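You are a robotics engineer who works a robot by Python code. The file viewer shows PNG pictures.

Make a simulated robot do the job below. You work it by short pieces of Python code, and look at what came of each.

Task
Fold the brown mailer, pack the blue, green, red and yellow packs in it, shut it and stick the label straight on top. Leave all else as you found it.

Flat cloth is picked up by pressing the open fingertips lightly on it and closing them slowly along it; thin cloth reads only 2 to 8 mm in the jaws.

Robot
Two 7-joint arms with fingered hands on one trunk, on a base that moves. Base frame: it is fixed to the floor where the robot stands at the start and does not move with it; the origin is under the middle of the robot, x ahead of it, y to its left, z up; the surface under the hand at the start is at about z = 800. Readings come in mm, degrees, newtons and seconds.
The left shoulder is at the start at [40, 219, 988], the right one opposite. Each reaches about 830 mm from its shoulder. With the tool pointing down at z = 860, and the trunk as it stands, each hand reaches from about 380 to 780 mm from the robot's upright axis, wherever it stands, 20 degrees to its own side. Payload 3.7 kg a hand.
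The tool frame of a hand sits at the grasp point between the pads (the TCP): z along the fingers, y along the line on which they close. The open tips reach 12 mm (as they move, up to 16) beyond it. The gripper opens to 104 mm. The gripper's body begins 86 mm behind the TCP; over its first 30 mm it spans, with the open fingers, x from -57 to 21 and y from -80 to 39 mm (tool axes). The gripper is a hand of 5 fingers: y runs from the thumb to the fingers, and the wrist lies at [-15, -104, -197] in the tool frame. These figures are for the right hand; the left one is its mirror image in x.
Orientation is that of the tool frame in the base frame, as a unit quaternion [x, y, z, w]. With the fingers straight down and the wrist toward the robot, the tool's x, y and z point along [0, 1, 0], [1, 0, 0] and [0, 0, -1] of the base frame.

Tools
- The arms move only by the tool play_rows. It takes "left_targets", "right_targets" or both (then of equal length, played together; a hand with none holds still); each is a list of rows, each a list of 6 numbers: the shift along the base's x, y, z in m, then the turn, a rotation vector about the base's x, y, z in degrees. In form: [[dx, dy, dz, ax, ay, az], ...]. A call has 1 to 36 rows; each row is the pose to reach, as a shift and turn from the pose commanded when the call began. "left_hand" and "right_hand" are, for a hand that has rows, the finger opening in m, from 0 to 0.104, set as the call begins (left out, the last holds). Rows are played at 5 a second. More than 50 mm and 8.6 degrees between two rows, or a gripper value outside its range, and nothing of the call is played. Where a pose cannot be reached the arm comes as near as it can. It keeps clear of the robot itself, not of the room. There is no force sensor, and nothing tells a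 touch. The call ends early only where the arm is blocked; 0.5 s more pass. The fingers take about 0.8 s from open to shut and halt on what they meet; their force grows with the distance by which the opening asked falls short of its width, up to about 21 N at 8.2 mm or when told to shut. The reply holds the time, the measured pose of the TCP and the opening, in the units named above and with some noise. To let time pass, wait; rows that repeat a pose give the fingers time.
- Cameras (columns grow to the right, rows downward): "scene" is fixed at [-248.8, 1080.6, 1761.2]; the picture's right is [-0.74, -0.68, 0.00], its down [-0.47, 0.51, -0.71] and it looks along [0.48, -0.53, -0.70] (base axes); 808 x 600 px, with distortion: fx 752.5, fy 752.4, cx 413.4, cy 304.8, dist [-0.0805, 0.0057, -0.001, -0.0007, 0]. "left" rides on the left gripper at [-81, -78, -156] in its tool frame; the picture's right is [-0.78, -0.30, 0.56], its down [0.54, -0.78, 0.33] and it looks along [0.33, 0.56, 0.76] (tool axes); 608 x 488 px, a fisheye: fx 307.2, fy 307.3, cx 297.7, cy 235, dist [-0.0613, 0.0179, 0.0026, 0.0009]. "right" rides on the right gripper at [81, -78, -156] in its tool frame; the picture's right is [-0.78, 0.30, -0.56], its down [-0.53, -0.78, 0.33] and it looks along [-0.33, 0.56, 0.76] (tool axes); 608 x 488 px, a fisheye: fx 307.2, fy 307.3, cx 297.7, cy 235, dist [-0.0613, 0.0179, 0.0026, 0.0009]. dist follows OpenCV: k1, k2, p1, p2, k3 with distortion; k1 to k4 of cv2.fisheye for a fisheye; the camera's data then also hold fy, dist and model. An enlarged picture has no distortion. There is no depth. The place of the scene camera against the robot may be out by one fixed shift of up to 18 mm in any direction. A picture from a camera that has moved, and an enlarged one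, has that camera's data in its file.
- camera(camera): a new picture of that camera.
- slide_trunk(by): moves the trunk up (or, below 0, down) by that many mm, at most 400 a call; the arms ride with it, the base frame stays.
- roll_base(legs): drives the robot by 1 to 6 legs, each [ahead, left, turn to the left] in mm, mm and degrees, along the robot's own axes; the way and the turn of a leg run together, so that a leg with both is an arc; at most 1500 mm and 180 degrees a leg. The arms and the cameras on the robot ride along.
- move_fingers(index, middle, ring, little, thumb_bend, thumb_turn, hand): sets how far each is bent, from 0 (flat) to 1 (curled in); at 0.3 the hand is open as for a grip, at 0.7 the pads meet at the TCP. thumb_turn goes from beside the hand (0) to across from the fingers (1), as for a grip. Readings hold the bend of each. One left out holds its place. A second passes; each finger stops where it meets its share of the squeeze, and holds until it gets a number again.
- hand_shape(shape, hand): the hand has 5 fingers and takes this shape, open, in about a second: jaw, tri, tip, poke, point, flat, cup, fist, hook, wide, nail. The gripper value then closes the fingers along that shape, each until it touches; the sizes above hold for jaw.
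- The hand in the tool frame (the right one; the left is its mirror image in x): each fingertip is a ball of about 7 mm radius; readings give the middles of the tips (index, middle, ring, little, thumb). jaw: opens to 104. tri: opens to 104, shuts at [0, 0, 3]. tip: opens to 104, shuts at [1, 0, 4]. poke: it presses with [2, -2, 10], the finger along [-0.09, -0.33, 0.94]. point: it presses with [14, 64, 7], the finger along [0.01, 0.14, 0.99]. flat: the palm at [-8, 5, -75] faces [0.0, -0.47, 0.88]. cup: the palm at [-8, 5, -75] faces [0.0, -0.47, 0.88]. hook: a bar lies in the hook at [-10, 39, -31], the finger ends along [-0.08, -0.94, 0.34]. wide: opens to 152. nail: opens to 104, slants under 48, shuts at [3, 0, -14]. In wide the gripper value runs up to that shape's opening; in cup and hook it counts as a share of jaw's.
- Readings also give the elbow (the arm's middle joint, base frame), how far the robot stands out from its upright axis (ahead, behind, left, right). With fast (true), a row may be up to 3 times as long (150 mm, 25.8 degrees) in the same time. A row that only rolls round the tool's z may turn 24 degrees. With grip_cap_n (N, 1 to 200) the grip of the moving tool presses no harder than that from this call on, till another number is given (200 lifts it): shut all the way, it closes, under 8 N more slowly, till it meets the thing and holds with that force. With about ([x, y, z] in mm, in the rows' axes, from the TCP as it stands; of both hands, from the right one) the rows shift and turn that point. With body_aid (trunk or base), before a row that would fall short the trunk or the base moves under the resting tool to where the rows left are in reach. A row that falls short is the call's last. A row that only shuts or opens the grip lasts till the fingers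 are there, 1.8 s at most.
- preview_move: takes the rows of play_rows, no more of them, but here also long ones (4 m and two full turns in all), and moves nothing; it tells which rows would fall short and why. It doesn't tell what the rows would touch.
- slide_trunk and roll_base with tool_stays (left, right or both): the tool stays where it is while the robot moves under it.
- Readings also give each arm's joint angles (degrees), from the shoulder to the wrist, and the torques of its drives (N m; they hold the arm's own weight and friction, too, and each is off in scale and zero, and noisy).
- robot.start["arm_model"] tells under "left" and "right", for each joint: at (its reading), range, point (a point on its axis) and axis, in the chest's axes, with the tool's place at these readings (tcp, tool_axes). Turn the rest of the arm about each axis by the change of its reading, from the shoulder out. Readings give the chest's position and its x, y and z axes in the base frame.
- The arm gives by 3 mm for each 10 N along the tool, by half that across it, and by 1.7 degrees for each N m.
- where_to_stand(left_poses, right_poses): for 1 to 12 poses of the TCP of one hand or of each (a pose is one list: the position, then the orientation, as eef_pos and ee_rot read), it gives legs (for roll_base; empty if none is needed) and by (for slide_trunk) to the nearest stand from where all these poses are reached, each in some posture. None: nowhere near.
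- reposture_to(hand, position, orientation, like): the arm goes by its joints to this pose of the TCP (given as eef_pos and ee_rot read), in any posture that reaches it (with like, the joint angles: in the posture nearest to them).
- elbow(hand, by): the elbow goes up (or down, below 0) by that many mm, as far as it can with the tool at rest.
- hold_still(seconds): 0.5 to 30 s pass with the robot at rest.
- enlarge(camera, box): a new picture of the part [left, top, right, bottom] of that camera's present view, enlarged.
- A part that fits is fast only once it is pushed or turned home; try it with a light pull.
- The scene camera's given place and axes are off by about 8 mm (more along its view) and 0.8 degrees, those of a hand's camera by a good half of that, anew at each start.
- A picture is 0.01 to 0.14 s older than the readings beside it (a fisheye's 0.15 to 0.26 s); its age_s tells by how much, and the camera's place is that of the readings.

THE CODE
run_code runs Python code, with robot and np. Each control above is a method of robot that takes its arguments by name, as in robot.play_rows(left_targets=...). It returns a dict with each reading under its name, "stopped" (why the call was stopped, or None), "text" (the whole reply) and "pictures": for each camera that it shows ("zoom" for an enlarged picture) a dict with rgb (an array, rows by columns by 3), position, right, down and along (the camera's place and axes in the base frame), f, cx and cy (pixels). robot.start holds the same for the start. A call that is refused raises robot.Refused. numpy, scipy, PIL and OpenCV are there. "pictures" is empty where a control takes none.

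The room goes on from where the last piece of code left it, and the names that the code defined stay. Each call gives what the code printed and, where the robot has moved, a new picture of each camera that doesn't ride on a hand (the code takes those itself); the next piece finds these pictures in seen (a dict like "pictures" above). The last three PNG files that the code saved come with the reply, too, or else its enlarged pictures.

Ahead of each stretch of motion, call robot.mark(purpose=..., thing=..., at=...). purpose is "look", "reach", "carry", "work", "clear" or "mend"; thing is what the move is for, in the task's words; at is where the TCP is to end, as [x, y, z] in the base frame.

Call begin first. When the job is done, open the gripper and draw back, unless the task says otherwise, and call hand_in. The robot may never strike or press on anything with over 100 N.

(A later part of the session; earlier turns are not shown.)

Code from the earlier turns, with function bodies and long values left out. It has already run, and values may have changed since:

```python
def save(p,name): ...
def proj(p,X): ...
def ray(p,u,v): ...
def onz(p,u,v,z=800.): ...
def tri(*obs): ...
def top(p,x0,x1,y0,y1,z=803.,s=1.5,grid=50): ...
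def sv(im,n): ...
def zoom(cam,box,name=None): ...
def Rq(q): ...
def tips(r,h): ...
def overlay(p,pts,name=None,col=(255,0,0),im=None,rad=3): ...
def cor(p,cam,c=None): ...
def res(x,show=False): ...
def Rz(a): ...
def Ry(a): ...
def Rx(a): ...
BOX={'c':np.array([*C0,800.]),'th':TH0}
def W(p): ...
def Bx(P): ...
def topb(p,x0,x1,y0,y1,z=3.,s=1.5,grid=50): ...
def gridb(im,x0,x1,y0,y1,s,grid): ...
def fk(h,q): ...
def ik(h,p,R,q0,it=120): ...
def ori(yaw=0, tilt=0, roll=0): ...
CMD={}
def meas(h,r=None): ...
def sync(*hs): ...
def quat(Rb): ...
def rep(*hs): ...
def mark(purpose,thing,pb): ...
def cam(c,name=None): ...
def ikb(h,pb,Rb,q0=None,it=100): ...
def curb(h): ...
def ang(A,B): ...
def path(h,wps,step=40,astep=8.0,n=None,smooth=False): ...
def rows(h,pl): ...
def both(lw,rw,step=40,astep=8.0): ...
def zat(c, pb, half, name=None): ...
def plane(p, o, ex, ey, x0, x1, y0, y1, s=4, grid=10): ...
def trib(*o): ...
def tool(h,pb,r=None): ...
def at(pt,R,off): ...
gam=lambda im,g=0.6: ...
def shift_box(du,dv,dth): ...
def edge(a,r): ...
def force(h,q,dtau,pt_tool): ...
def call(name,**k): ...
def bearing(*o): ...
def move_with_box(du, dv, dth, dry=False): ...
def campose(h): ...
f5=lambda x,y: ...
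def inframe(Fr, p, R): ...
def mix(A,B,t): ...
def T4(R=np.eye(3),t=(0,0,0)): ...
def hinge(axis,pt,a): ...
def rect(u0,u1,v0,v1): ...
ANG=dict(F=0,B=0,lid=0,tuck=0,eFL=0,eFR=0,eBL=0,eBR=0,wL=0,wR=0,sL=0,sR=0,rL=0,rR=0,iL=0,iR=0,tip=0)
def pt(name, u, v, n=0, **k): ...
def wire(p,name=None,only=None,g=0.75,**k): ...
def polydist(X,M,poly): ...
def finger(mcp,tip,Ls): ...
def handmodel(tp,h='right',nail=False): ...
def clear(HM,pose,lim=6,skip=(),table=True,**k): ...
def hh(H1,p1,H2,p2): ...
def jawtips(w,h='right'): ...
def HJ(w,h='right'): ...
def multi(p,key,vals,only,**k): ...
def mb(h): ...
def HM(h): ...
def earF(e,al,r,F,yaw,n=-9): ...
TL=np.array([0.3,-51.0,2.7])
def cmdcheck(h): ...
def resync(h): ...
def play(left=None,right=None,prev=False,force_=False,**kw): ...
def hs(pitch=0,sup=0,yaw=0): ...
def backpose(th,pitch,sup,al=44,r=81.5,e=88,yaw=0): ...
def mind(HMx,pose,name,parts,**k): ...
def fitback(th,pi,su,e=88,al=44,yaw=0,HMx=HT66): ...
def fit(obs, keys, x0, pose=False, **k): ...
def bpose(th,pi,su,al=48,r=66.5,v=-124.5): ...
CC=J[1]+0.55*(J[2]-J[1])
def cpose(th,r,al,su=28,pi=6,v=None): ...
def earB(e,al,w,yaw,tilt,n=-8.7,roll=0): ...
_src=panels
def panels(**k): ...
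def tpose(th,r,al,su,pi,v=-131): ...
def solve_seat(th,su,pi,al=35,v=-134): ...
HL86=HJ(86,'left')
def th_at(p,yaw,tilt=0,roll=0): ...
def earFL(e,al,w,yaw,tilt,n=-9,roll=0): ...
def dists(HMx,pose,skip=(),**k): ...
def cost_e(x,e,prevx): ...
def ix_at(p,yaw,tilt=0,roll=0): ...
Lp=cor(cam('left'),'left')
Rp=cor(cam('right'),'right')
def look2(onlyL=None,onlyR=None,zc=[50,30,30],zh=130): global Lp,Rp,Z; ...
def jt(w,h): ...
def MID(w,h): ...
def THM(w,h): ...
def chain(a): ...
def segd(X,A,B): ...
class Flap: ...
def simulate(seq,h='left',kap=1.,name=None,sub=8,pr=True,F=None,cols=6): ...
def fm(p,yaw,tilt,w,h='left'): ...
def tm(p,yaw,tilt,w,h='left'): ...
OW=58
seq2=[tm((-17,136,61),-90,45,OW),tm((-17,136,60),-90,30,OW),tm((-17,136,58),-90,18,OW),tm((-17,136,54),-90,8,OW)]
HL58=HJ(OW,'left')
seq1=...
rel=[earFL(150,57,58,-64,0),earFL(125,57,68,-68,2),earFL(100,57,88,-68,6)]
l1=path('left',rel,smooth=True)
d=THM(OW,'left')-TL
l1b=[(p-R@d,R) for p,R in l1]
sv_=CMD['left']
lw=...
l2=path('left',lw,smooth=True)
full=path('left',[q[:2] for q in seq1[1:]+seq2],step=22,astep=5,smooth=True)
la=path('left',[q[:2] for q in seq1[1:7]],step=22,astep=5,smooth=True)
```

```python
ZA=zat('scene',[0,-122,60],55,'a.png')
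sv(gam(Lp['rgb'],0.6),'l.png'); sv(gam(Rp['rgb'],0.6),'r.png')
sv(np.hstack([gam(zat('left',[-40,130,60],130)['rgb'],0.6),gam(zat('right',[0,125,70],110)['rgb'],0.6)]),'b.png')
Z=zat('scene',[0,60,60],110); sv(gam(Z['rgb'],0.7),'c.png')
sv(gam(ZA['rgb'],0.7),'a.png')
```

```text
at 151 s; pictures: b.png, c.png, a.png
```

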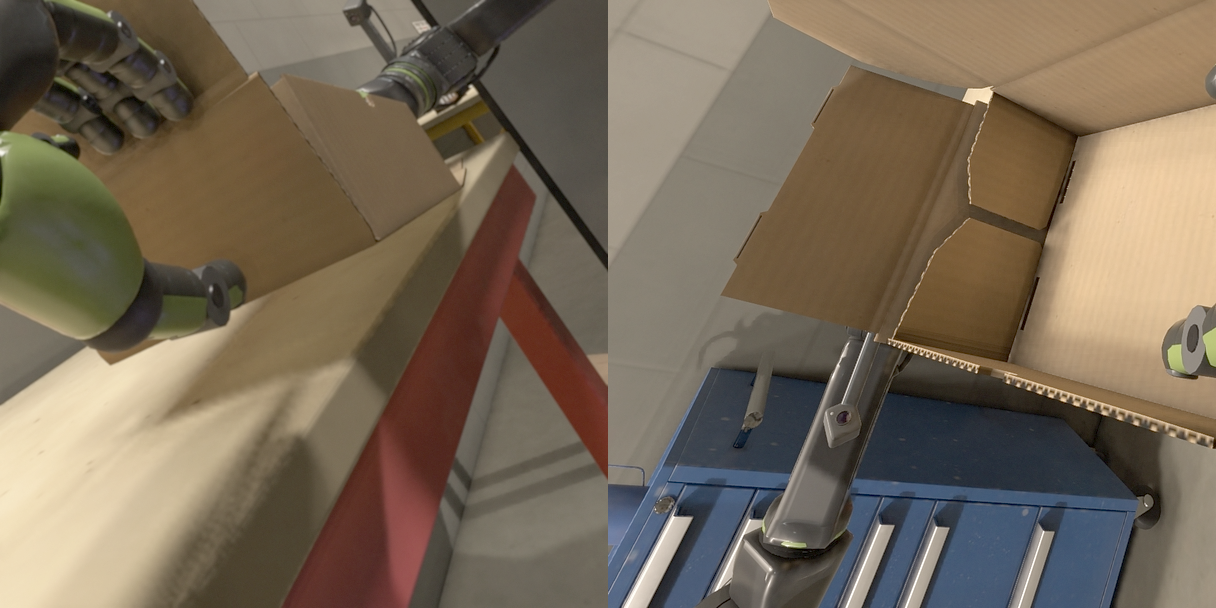

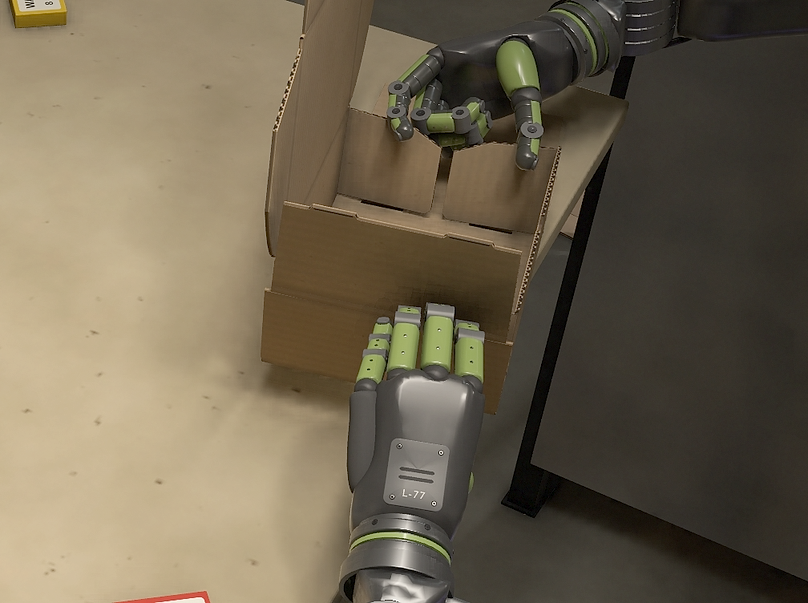

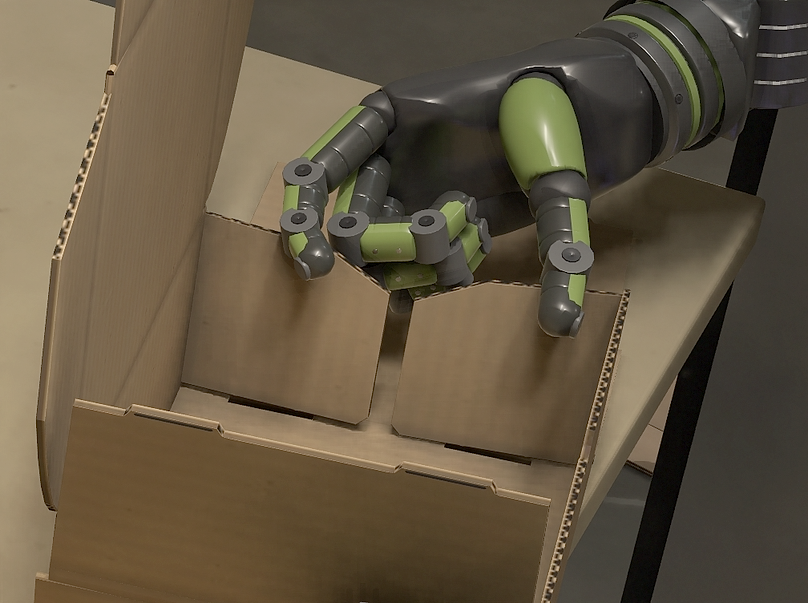

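```python
ANG['roll']=0
def panels(**k):
    a={**ANG,**k}; P=_src(**{q:w for q,w in a.items()}); G=hinge([0,1,0],[79.5,0,0],a['rock'])@(hinge([1,0,0],[0,-125.5,0],a['roll']) if a['roll']>=0 else hinge([1,0,0],[0,125.5,0],a['roll']))
    return {n:(G@M,poly) for n,(M,poly) in P.items()}
ZL_=zat('left',[-40,130,60],130); ZR_=zat('right',[0,125,70],110)
obs=[(ZR_,'floor',78,121,470,135),(ZR_,'floor',-78,121,402,360),(ZR_,'B',157,122.5,384,88),(ZR_,'iL',74,285.5,242,67),(ZR_,'iL',-74,285.5,114,296),(ZR_,'F',-157,122.5,285,342),
(Z,'sL',79.5,125.5,262,360),(Z,'sL',-79.5,125.5,493,412),(Z,'sL',79.5,204,265,291),(Z,'sL',-79.5,204,513,343),(Z,'iL',74,285.5,284,202),(Z,'iL',-74,285.5,522,251),
(ZL_,'sL',-79.5,125.5,377,240),(ZL_,'sL',-79.5,204,257,73),(ZL_,'sL',79.5,125.5,107,363),(ZL_,'F',-157,122.5,287,76),(ZL_,'F',-79.5,-122.5,461,186),
(ZA,'B',157,-122.5,207,208),(ZA,'F',-157,-122.5,627,290),(ZA,'floor',78,-121,183,383)]
x=fit(obs,['roll','sL','rL','iL','F','B'],[8,60,20,20,89,89],pose=True)
```

```text
{'roll': np.float64(8.5), 'sL': np.float64(68.8), 'rL': np.float64(5.4), 'iL': np.float64(-0.0), 'F': np.float64(90.6), 'B': np.float64(89.4), 'du': np.float64(0.8), 'dv': np.float64(1.0), 'dth': np.float64(-0.1)} [ 2.6  2.2  0.9  2.5 -0.4  1.8  2.3 -1.3  0.2  0.4 -3.8 -0.5 -0.4 -0.3
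  1.   0.9  0.5 -1.2 -1.5  0.3 -0.9 -0.3  0.4  0.6 -0.5 -0.5 -0.7  0.1
  1.5 -0.6 -2.1 -1.2  0.3  0.  -1.6 -0.6  0.3  0.1 -2.1  2.2  0.1  0.1
 -0. ]
at 151 s; pictures: 443_zoom.png, 445_zoom.png
```

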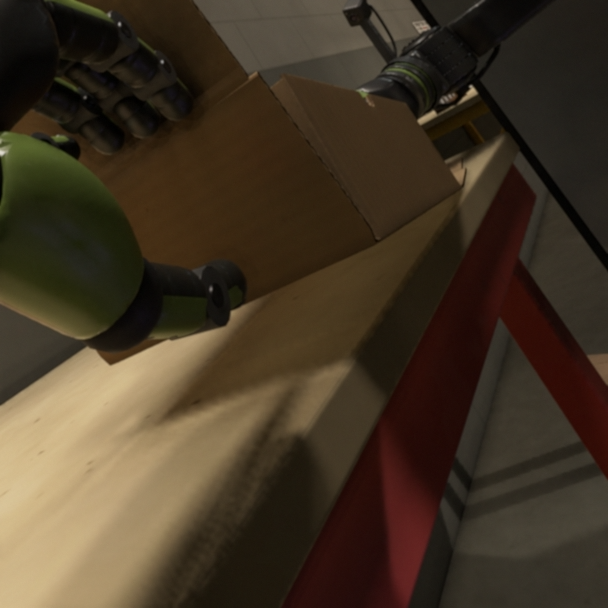

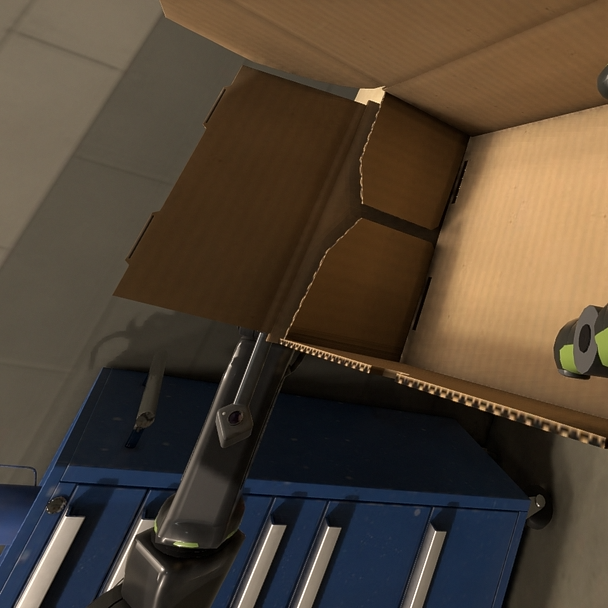

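```python
c5=np.array([42.5,-118,74.5]); q=at(c5,hs(4,9.5),CC)
mark('mend','brown mailer: level the floor',q[0])
r=play(right=path('right',[q],n=5)); rep('left')
ANG.update(roll=0,eBR=103,eFR=110,F=90,B=89.5)
look2(['floor','F','B','eFL','eBL','sL','iL'],['floor','F','B','eFR','eBR','lid','tuck','eFL','eBL','sL','iL'],zc=[0,60,60],zh=110)
```

```text
t 152.8 stopped None
right [ -6.5 -94.8  85.6]  err [-0.4  0.1  8.1] [-0.1  0.3  0.4] w 75.5 fingers bend [0.46, 0.93, 0.95, 0.96, 0.35, 1.0]
   tips [[33.0, -94.6, 79.1], [-11.2, -143.5, 80.0], [-17.7, -150.3, 66.4], [-19.2, -158.5, 55.5], [-57.0, -95.8, 74.3]]
   q [37.1, 44.9, -52.7, 84.7, 141.2, -36.2, 4.8] tau [3.76, 5.68, -2.43, -0.7, -2.22, 0.17, -0.81] elbow [-386. -366.  151.]
t 152.8 stopped None
left [-44.6 169.4  92.2]  err [-0.6  2.6  1.1] [-0.  -0.3 -0.1] w 58.3 jaw bend [0.46, 0.48, 0.48, 0.48, 0.48, 1.0]
   tips [[-48.5, 150.9, 126.0], [-31.6, 153.7, 123.7], [-16.2, 158.9, 126.6], [-4.4, 171.8, 129.0], [-45.6, 180.3, 56.4]]
   q [0.3, 31.2, -0.4, 95.1, 135.8, -67.4, -91.6] tau [7.73, 5.52, 3.59, 5.8, 1.03, -0.05, 0.06] elbow [-341.  459.   63.]
at 153 s; pictures: scene, lr.png, z.png
```

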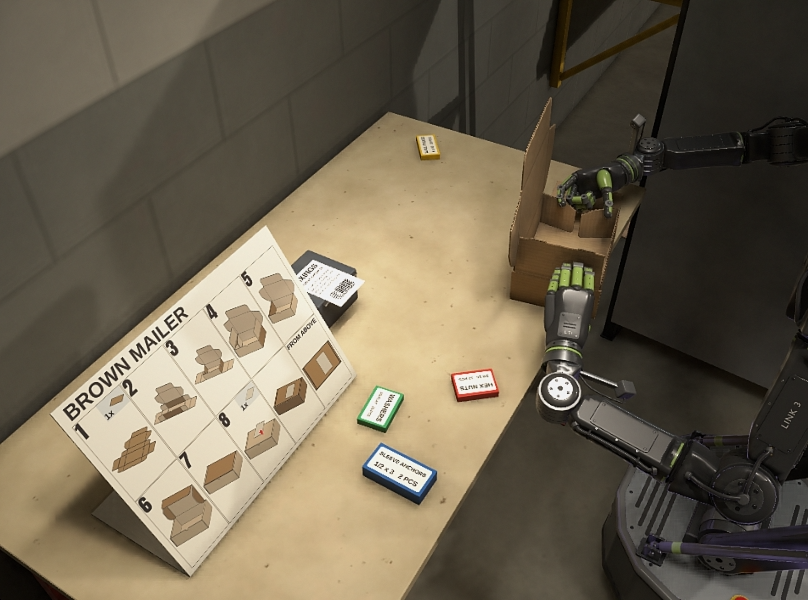

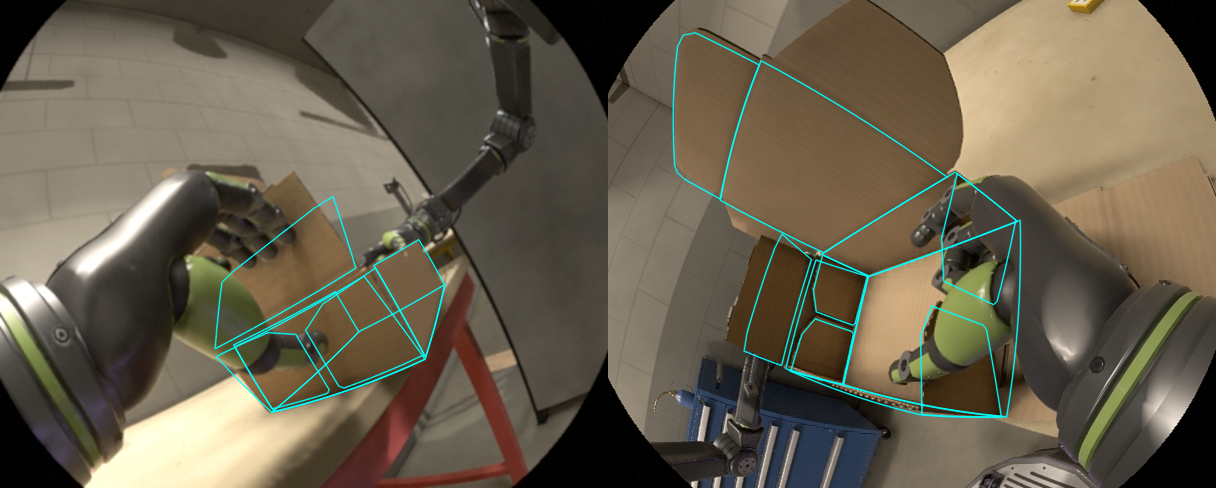

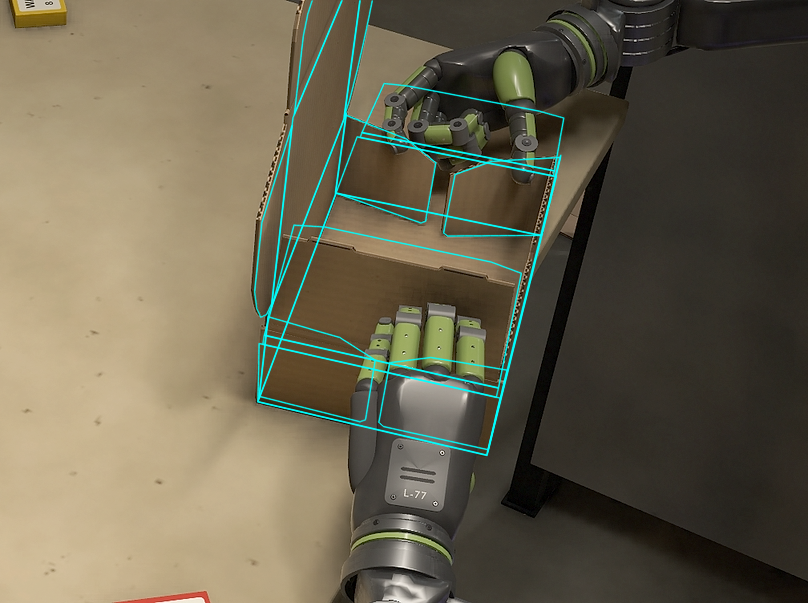

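```python
la=path('left',[q[:2] for q in seq1[7:]+seq2[:2]],step=16,astep=5,smooth=True)
mark('work','brown mailer: left side wall',la[-1][0])
r=play(left=la); rep('right')
ANG.update(sL=89,rL=46,iL=42)
look2(['floor','F','B','eFL','eBL','sL','iL'],['floor','F','B','eFR','eBR','lid','tuck','eFL','eBL','sL','iL'],zc=[0,60,60],zh=110)
ZL_=zat('left',[-40,100,70],130,'zl.png')
```

```text
t 155.5 stopped None
left [-14.4 107.8  82. ]  err [2.6 2.5 1.1] [ 0.1 -0.2 -0.1] w 58.3 jaw bend [0.47, 0.47, 0.48, 0.48, 0.48, 1.0]
   tips [[-20.3, 74.4, 95.9], [-3.9, 73.9, 96.9], [12.7, 75.8, 100.5], [26.0, 83.4, 109.4], [-14.1, 138.5, 60.6]]
   q [29.6, 43.0, -29.2, 101.3, 103.3, -60.3, -55.1] tau [10.79, 4.99, 4.67, 3.41, 0.4, 0.42, 0.01] elbow [-222.  477.  134.]
t 155.5 stopped None
right [ -6.2 -94.6  85.6]  err [-0.1  0.3  8.1] [-0.   0.3  0.5] w 75.1 fingers bend [0.46, 0.93, 0.95, 0.96, 0.36, 1.0]
   tips [[33.4, -94.4, 79.1], [-10.8, -143.3, 80.0], [-17.3, -150.1, 66.3], [-18.8, -158.3, 55.5], [-56.6, -95.7, 74.3]]
   q [37.2, 45.0, -52.9, 84.8, 141.1, -36.1, 5.0] tau [3.04, 5.79, -2.18, -0.84, -2.03, -0.01, -0.78] elbow [-386. -366.  151.]
at 156 s; pictures: scene, lr.png, z.png, zl.png
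```

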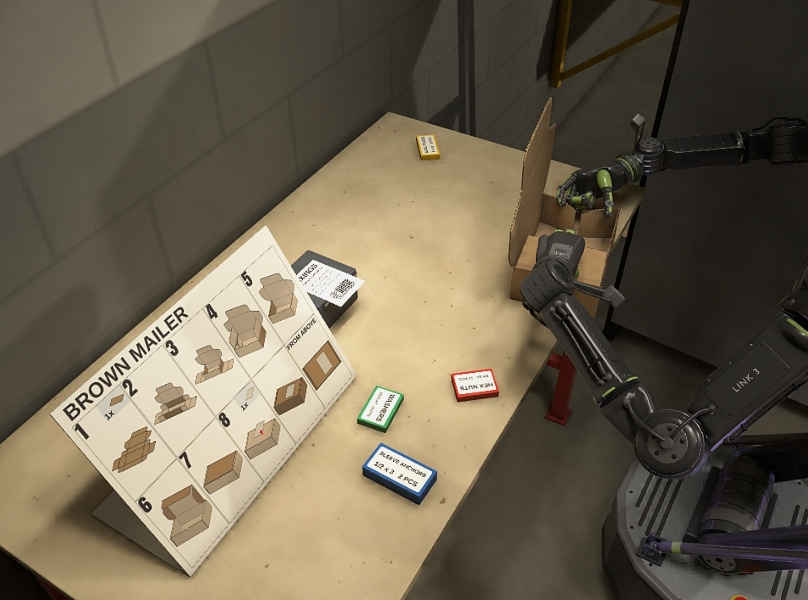

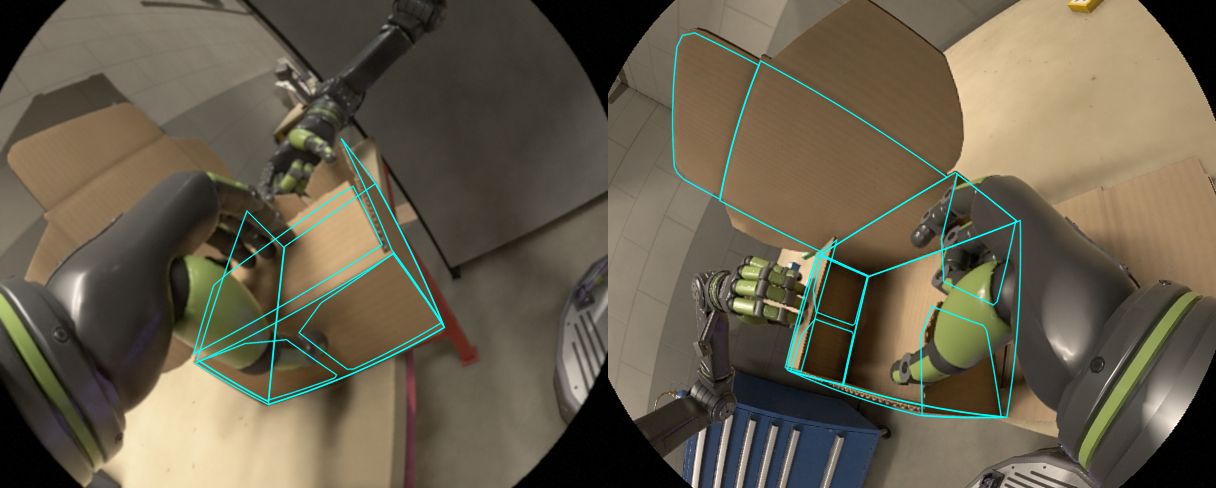

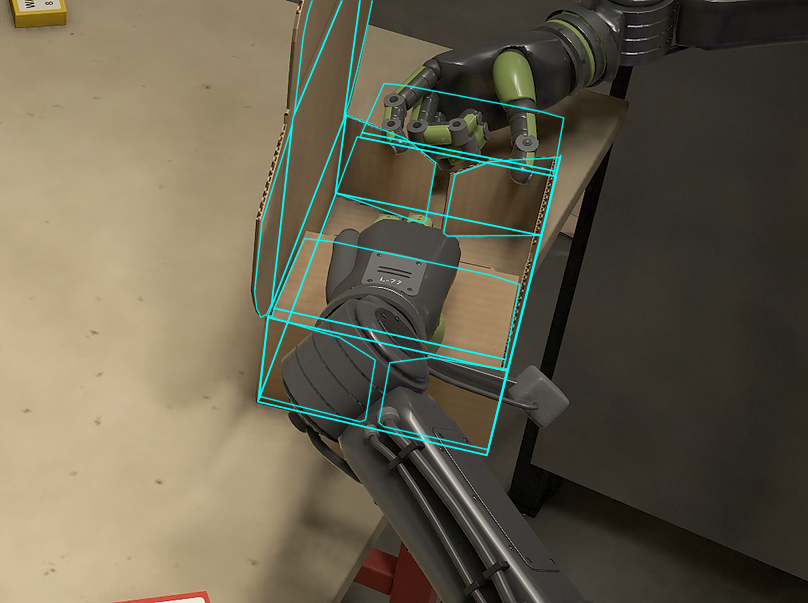

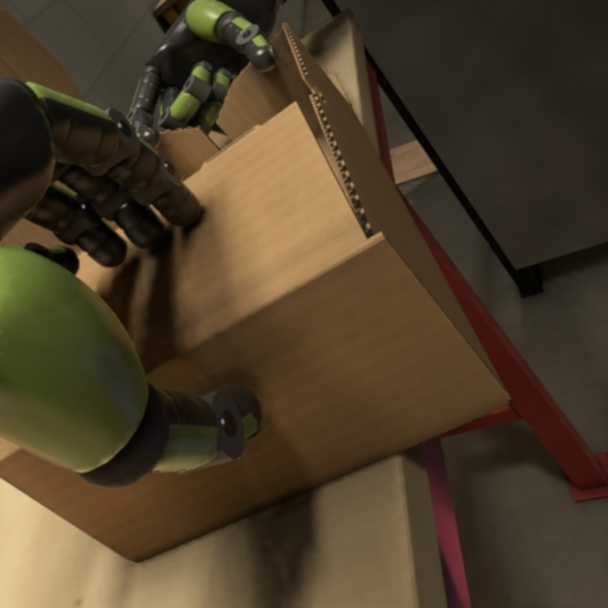

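```python
la=path('left',[tm((-18,136,58),-90,18,OW)[:2],tm((-19,136.5,53),-90,7,OW)[:2]],step=16,astep=5,smooth=True)
mark('work','brown mailer: left inner wall',[-19,120,46])
r=play(left=la)
lb=path('left',[((-19,119.8,46),ori(-90,0))],n=3); lb+=[lb[-1]]*3
r=play(left=lb,lh=0,grip_cap_n=7); rep('right'); print(r['text'][:700])
ANG.update(sL=90,rL=90,iL=88)
look2(['floor','F','B','eFL','eBL','sL','iL'],['floor','F','B','eFR','eBR','lid','tuck','sL','iL'],zc=[0,60,60],zh=110)
ZR_=zat('right',[0,120,20],70,'zr.png')
```

```text
t 157.2 stopped None
left [-17.9 102.1  60.8]  err [1.1 2.  0.6] [ 0.1  0.1 -0.1] w 57.3 jaw bend [0.47, 0.48, 0.48, 0.48, 0.48, 1.0]
   tips [[-23.8, 66.0, 60.5], [-7.3, 66.0, 61.0], [9.2, 65.4, 65.2], [23.0, 67.7, 76.3], [-17.6, 138.8, 53.2]]
   q [44.4, 40.8, -44.1, 103.1, 83.9, -70.3, -34.6] tau [12.64, 3.32, 5.5, 2.5, 0.05, 0.46, 0.02] elbow [-176.  457.  166.]
t 158.8 stopped None
left [-18.3 121.1  46.8]  err [0.7 1.3 0.8] [-0.2 -0.2 -0.4] w 46.7 jaw bend [0.48, 0.48, 0.5, 0.44, 0.58, 1.0]
   tips [[-24.1, 86.7, 43.7], [-7.8, 85.1, 42.8], [8.7, 88.2, 46.2], [24.1, 78.4, 58.9], [-18.4, 142.6, 45.0]]
   q [46.0, 41.6, -46.8, 103.3, 80.5, -74.1, -32.9] tau [13.44, 3.96, 5.91, 2.42, 0.03, 0.19, 0.05] elbow [-171.  457.  174.]
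t 158.8 stopped None
right [ -7.4 -96.   86.8]  err [-1.3 -1.1  9.3] [0.  0.6 0.5] w 75.5 fingers bend [0.46, 0.93, 0.95, 0.96, 0.36, 1.0]
   tips [[32.1, -95.7, 80.1], [-12.0, -144.7, 81.2], [-18.6, -151.5, 67.6], [-20.1, -159.7, 56.7], [-57.9, -97.1, 75.8]]
   q [37.2, 45.0, -52.9, 84.8, 141.1, -36.1, 5.0] tau [3.22, 5.69, -1.95, -1.13, -2.15, 0.22, -0.89] elbow [-387. -368.  155.]
t: 158.8
left_eef_pos: [211.9, 143.5, 846.8]
left_ee_rot: [0.98, 0.197, 0.002, 0.001]
left_grip_width: 46.7
left_shape: jaw
left_bend: [0.48, 0.48, 0.5, 0.44, 0.58, 1.0]
left_fingertips: [[-5.6, 34.4, 3.2], [10.7, 35.9, 4.1], [27.2, 32.7, 0.8], [42.7, 42.4, -11.8], [-0.3, -21.5, 1.7]]
left_joint angles: [46.0, 41.6, -46.8, 103.3, 80.5, -74.1, -32.9]
left_joint torques: [13.44, 3.96, 5.91, 2.42, 0.03, 0.19, 0.05]
left_elbow: [-60.7, 392.5, 974.5]
right_eef_pos: [307.2, -51.9, 886.8]
right_ee_rot: [-0.449, -0.577, -0.318, 0.604]
right_grip_width: 75.5
right_shape: fingers
right_bend: [0.46, 0.93, 0.95, 0.96, 0.36, 1.0]
right_fingertips: [[0.3, 40.1, -0.1], [-9.8, -4.0, -48.1], [-24.8, -8.1, -5
at 160 s; pictures: scene, lr.png, z.png, zr.png
```

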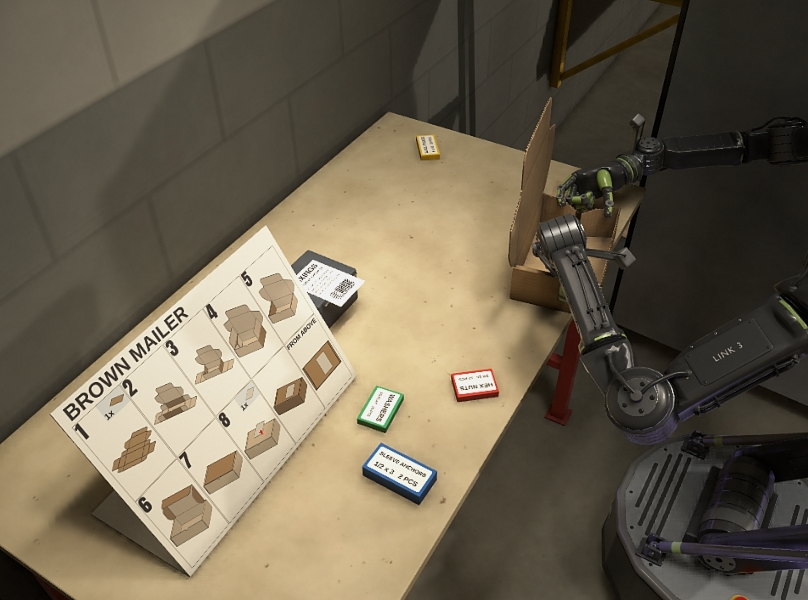

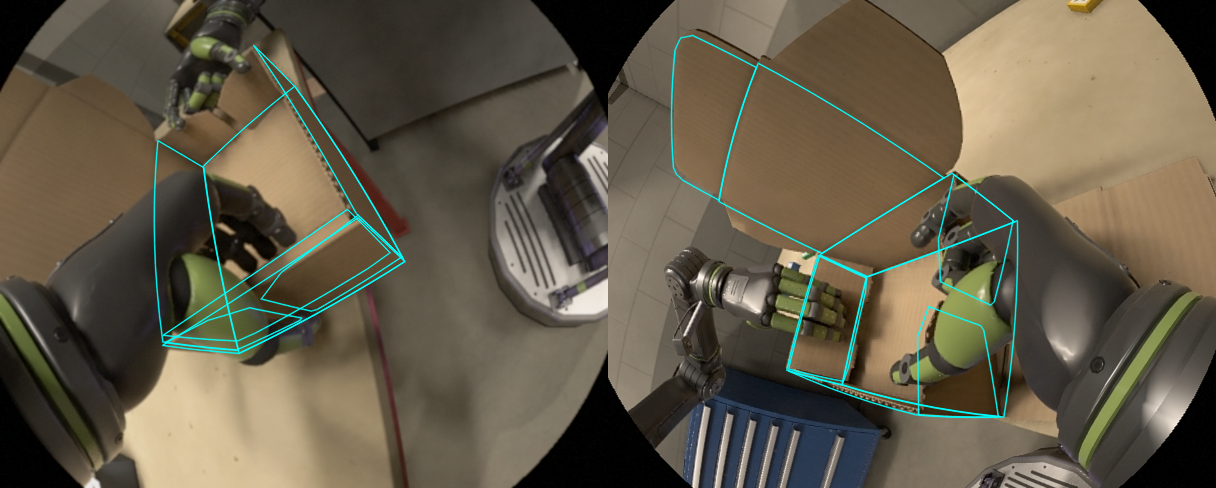

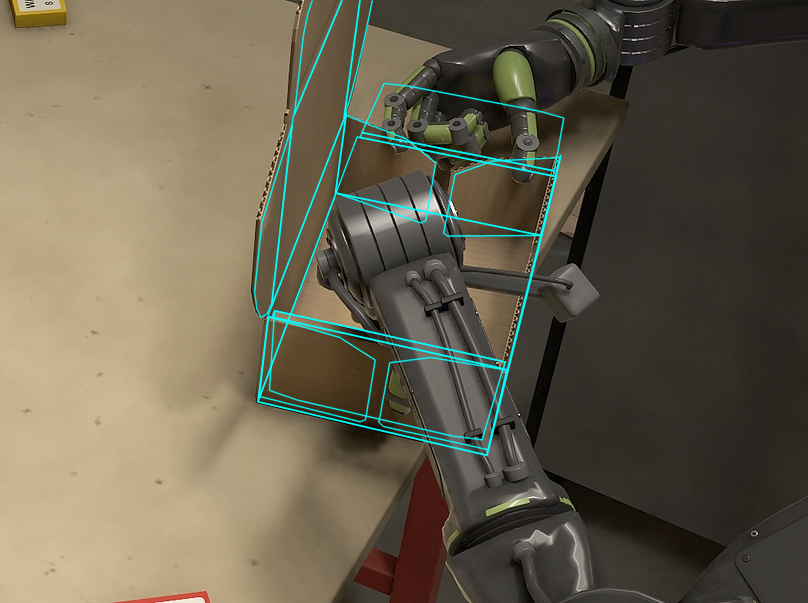

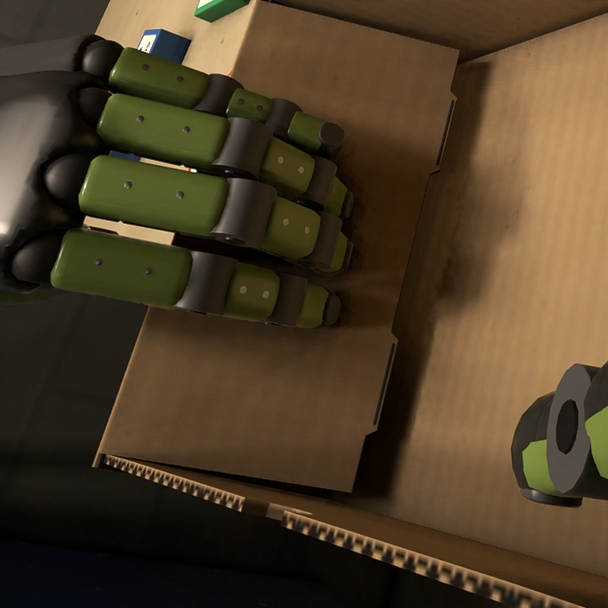

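```python
rep('left')
lb=path('left',[((-19,120.3,42),ori(-90,0))],n=2); lb+=[lb[-1]]*3
r=play(left=lb,lh=0,grip_cap_n=200); rep('right'); print([l for l in r['text'].split('\n') if not l.startswith(('left_','right_'))])
look2(['floor','F','B','eFL','eBL','sL','iL'],['floor','F','B','eFR','eBR','lid','tuck','sL','iL'],zc=[0,60,60],zh=110)
ZR_=zat('right',[0,120,20],70,'zr.png')
```

```text
t 158.8 stopped None
left [-18.3 121.1  46.8]  err [0.7 1.3 0.8] [-0.2 -0.2 -0.4] w 46.7 jaw bend [0.48, 0.48, 0.5, 0.44, 0.58, 1.0]
   tips [[-24.1, 86.7, 43.7], [-7.8, 85.1, 42.8], [8.7, 88.2, 46.2], [24.1, 78.4, 58.9], [-18.4, 142.6, 45.0]]
   q [46.0, 41.6, -46.8, 103.3, 80.5, -74.1, -32.9] tau [13.44, 3.96, 5.91, 2.42, 0.03, 0.19, 0.05] elbow [-171.  457.  174.]
t 162.0 stopped None
left [-18.5 121.7  42.2]  err [0.5 1.4 0.2] [-0.2 -0.4 -0.2] w 31.9 jaw bend [0.56, 0.55, 0.56, 0.44, 0.63, 1.0]
   tips [[-24.1, 94.9, 38.4], [-7.2, 95.0, 39.4], [8.5, 95.5, 42.2], [24.0, 79.2, 54.5], [-18.8, 135.1, 41.0]]
   q [45.6, 41.6, -46.8, 103.1, 80.3, -73.7, -33.2] tau [12.77, 3.6, 5.58, 2.87, 0.29, 0.45, 0.03] elbow [-173.  456.  172.]
t 162.0 stopped None
right [ -7.4 -95.8  86.8]  err [-1.3 -0.9  9.3] [0.  0.6 0.5] w 75.5 fingers bend [0.46, 0.93, 0.95, 0.96, 0.36, 1.0]
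   tips [[32.1, -95.5, 80.1], [-12.1, -144.5, 81.2], [-18.6, -151.3, 67.6], [-20.1, -159.5, 56.7], [-57.9, -96.9, 75.8]]
   q [37.2, 45.0, -52.9, 84.8, 141.1, -36.1, 5.0] tau [2.78, 5.17, -2.41, -1.6, -2.19, 0.04, -0.91] elbow [-387. -368.  155.]
['t: 162.0', "left joints allow a turn about the tool's z of: [160.0, -100.0]", 'trunk travel left (down, up): [-371.0, 100.0]', 'robot x, y, heading: [-207.0, -60.4, 10.5]', 'stands out: [577.0, 363.0, 498.0, 510.0]', 'chest position: [-205.0, -62.0, 1134.2]', 'chest axes: [[0.9823, 0.1872, 0.0004], [-0.1872, 0.9823, 0.0001], [-0.0003, -0.0001, 1.0]]']
at 163 s; pictures: scene, lr.png, z.png, zr.png
```

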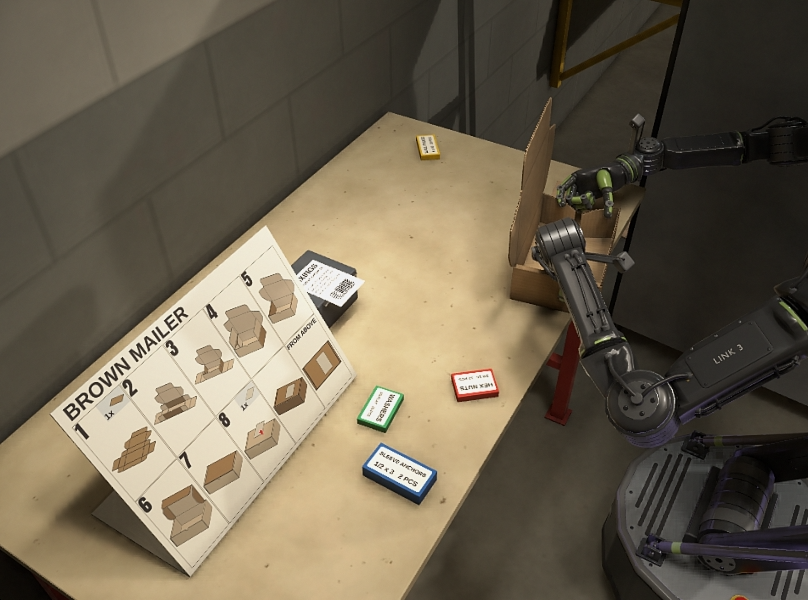

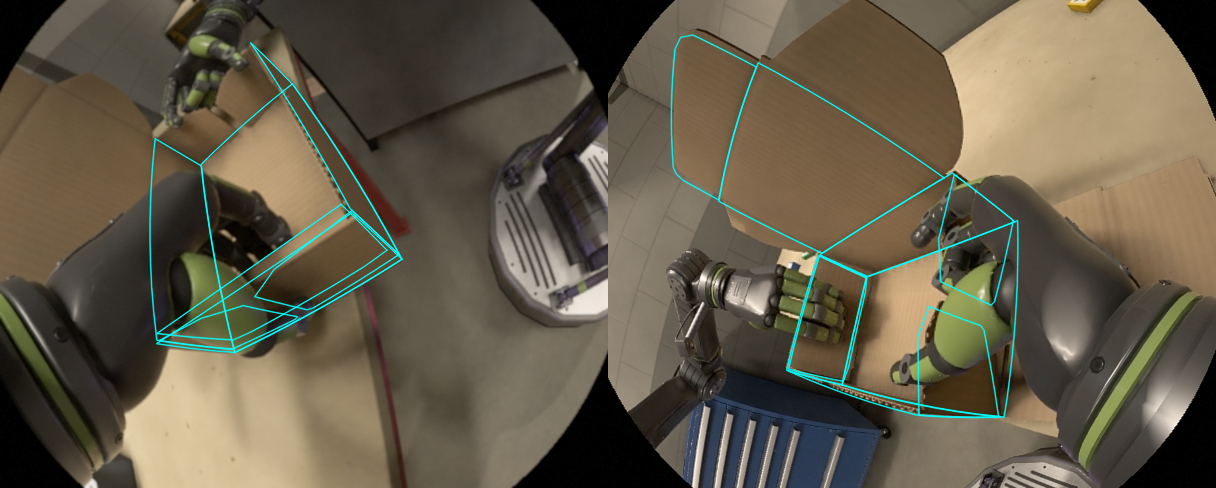

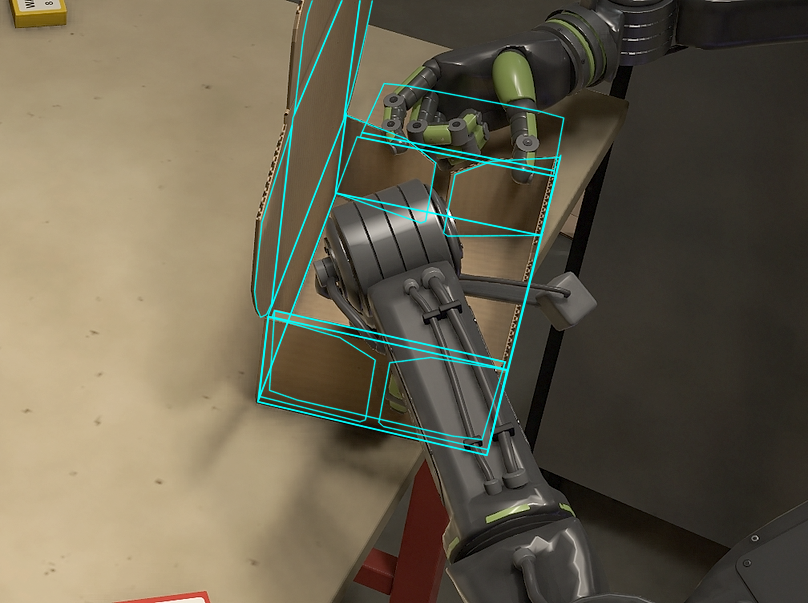

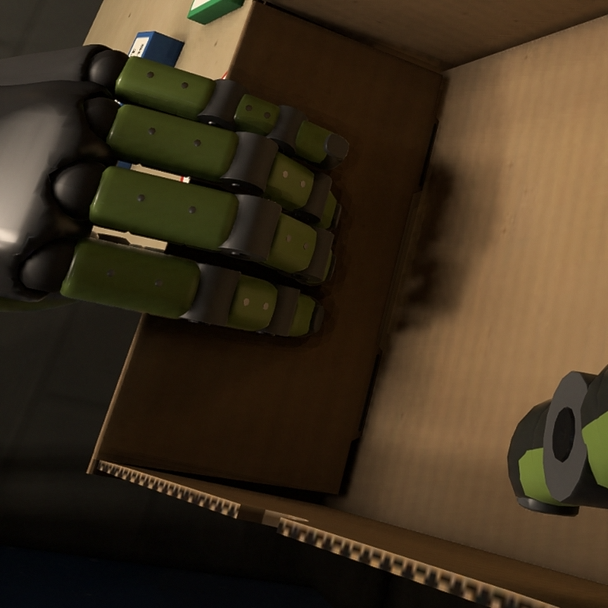

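```python
r=robot.camera(camera='right'); print(r['text'][:1500])
ZR_=zat('right',[-40,105,5],35); ZR2=zat('right',[40,105,5],35)
sv(np.hstack([gam(ZR_['rgb'],0.45),gam(ZR2['rgb'],0.45)]),'a.png')
ZL_=zat('left',[-72,120,70],45); sv(gam(ZL_['rgb'],0.7),'b.png')
```

```text
taken
at 163 s; pictures: a.png, b.png
```

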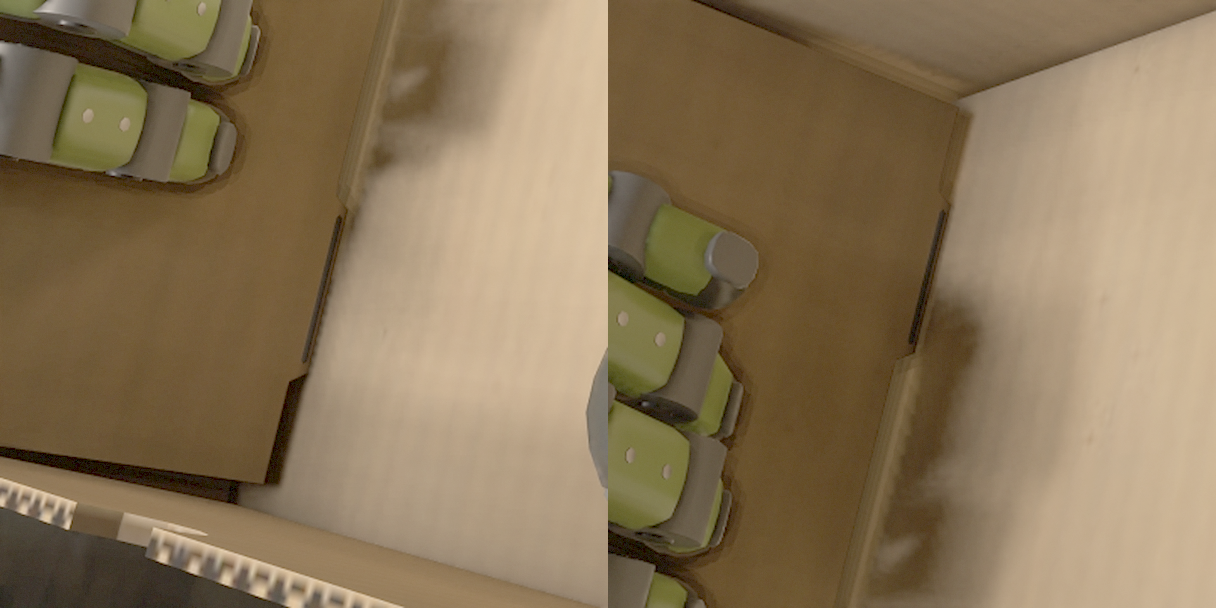

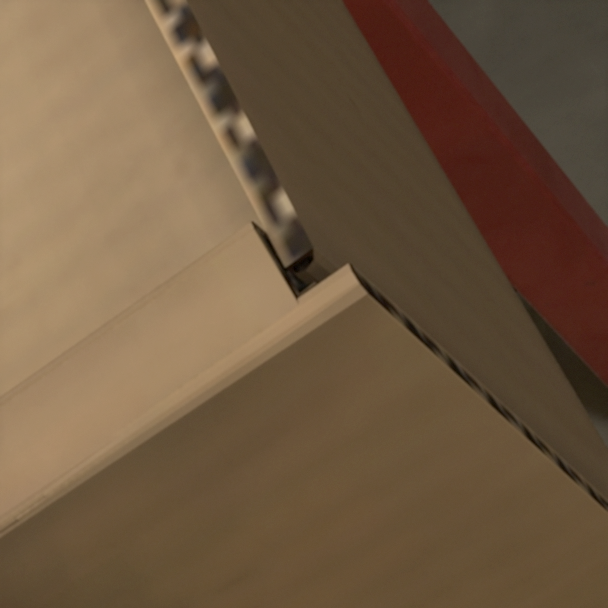

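```python
r=call('hold_still',seconds=0.5); rep('left'); print(r['left_fingertips'])
ZR_=zat('right',[-40,105,5],35); ZR2=zat('right',[40,105,5],35)
a=wire(ZR_,only=['iL','floor'],g=0.45,sL=90,rL=85,iL=75); b=wire(ZR2,only=['iL','floor'],g=0.45,sL=90,rL=85,iL=75)
sv(np.hstack([a,b]),'a.png')
ZS=zat('scene',[60,120,70],30); sv(gam(ZS['rgb'],0.7),'b.png')
```

```text
t 164.0 stopped None
left [-16.8 127.   39.7]  err [ 2.2  6.7 -2.3] [ 0.4 -0.2 -0.2] w 20.4 jaw bend [0.65, 0.64, 0.63, 0.49, 0.65, 1.0]
   tips [[-22.3, 111.4, 36.4], [-6.3, 109.8, 37.9], [9.9, 110.0, 39.5], [25.2, 90.1, 51.5], [-18.6, 133.1, 39.5]]
   q [45.6, 41.9, -47.0, 103.0, 80.1, -74.0, -33.2] tau [14.21, -0.84, 6.06, 4.6, 1.17, 2.26, 0.13] elbow [-176.  456.  173.]
[[-5.4, 15.7, 3.2], [10.6, 17.2, 1.7], [26.8, 16.9, 0.2], [42.2, 36.7, -11.9], [-1.8, -6.1, 0.2]]
at 164 s; pictures: scene, a.png, b.png
```

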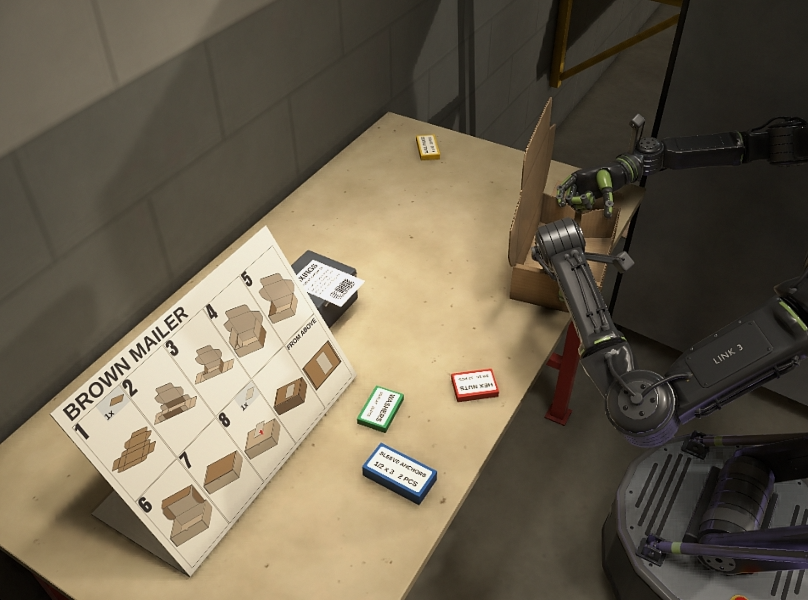

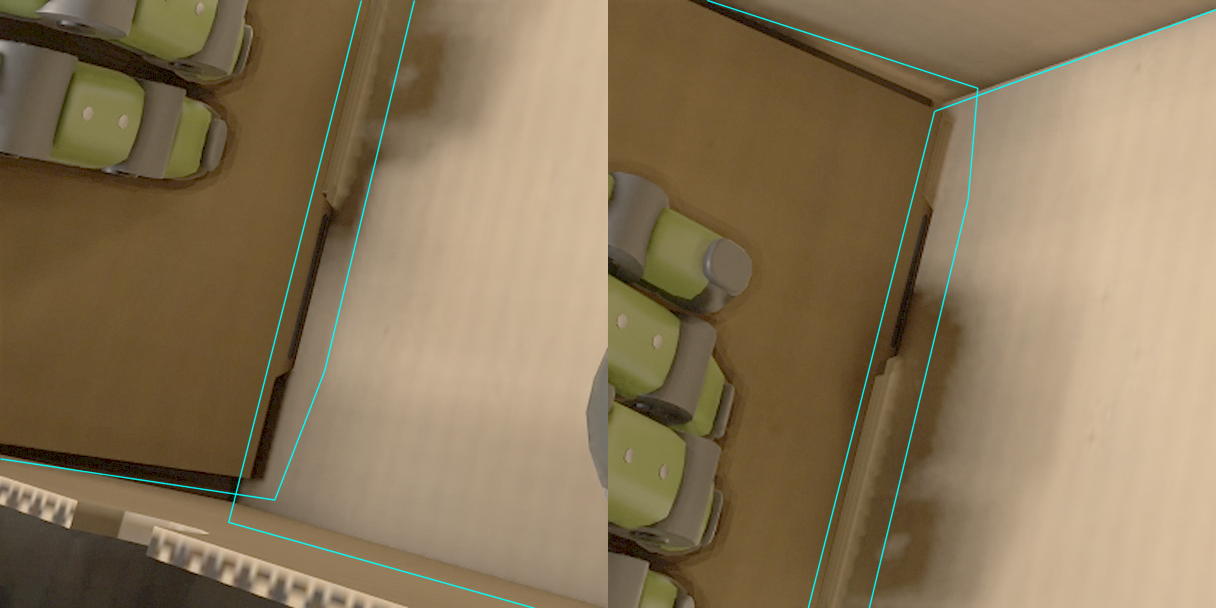

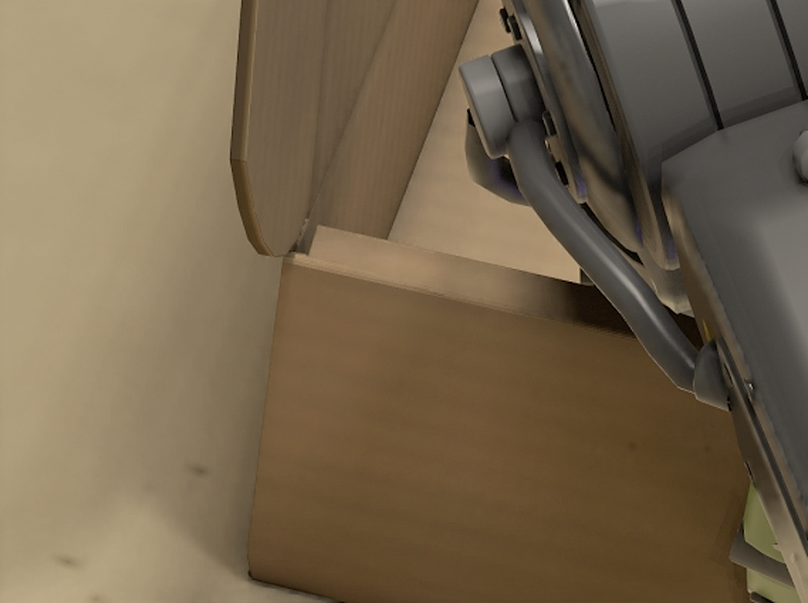

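```python
print([l for l in r['text'].split('\n') if not l.startswith(('left_','right_'))], list(r.keys()))
A0=zat('right',[-40,118,3],22); A1=zat('left',[-72,120,75],25)
mark('work','brown mailer: left inner wall tabs',[-19,126,30])
lb=path('left',[((-19,125.5,41),ori(-90,0))],n=1)+[((-19,125.5,w),ori(-90,0)) for w in (37,33,30,30)]
r=play(left=lb); rep('right'); print(r['left_fingertips']); print([l for l in r['text'].split('\n') if not l.startswith(('left_','right_'))])
B0=zat('right',[-40,118,3],22); B1=zat('left',[-72,120,75],25)
sv(np.hstack([gam(A0['rgb'],0.45),gam(B0['rgb'],0.45)]),'a.png'); sv(np.hstack([gam(A1['rgb'],0.7),gam(B1['rgb'],0.7)]),'c.png')
ZS2=zat('scene',[60,120,70],30); sv(np.hstack([gam(ZS['rgb'],0.7),gam(ZS2['rgb'],0.7)]),'b.png')
```

```text
['t: 164.0', 'trunk travel left (down, up): [-371.0, 100.0]', 'robot x, y, heading: [-207.0, -60.4, 10.5]', 'stands out: [576.0, 363.0, 500.0, 508.0]', 'chest position: [-205.4, -60.8, 1134.3]', 'chest axes: [[0.9823, 0.1873, 0.0005], [-0.1873, 0.9823, -0.0014], [-0.0008, 0.0013, 1.0]]'] ['stopped', 'text', 't', 'left_eef_pos', 'left_ee_rot', 'left_grip_width', 'left_shape', 'left_bend', 'left_fingertips', 'left_joint angles', 'left_joint torques', 'left_elbow', 'right_eef_pos', 'right_ee_rot', 'right_grip_width', 'right_shape', 'right_bend', 'right_fingertips', 'right_joint angles', 'right_joint torques', 'right_elbow', 'trunk travel left (down, up)', 'robot x, y, heading', 'stands out', 'chest position', 'chest axes', 'pictures']
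t 165.4 stopped None
left [-17.8 128.4  37.6]  err [1.2 2.9 7.6] [-0.4 -0.7 -0.2] w 18.2 jaw bend [0.66, 0.65, 0.64, 0.49, 0.77, 1.0]
   tips [[-23.2, 113.5, 34.9], [-6.9, 112.4, 36.0], [9.4, 113.0, 37.9], [23.8, 92.3, 51.1], [-18.9, 132.5, 37.4]]
   q [44.8, 42.4, -46.5, 102.9, 80.5, -72.9, -34.6] tau [6.57, 1.77, 0.91, 0.9, -0.36, 0.34, -0.03] elbow [-177.  462.  171.]
t 165.4 stopped None
right [ -8.2 -94.9  86.5]  err [-2.1 -0.   9. ] [-0.1  0.4  0.6] w 75.7 fingers bend [0.46, 0.93, 0.95, 0.96, 0.36, 1.0]
   tips [[32.4, -95.0, 79.8], [-12.8, -143.6, 80.9], [-19.3, -150.4, 67.3], [-20.8, -158.7, 56.5], [-58.9, -95.0, 75.8]]
   q [37.2, 44.9, -52.8, 84.6, 141.2, -36.2, 4.9] tau [3.81, 4.79, -2.06, -0.35, -1.93, -0.13, -0.82] elbow [-387. -368.  155.]
[[-5.4, 14.9, 2.7], [10.9, 16.0, 1.8], [27.2, 15.3, 0.2], [41.9, 36.1, -12.7], [-1.1, -4.1, 0.2]]
['t: 165.4', "left joints allow a turn about the tool's z of: [160.0, -110.0]", 'trunk travel left (down, up): [-371.0, 100.0]', 'robot x, y, heading: [-207.0, -60.5, 10.5]', 'stands out: [576.0, 363.0, 502.0, 509.0]', 'chest position: [-206.8, -61.3, 1134.0]', 'chest axes: [[0.9823, 0.1873, 0.0018], [-0.1873, 0.9823, -0.0005], [-0.0019, 0.0001, 1.0]]']
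at 165 s; pictures: scene, a.png, c.png, b.png
```

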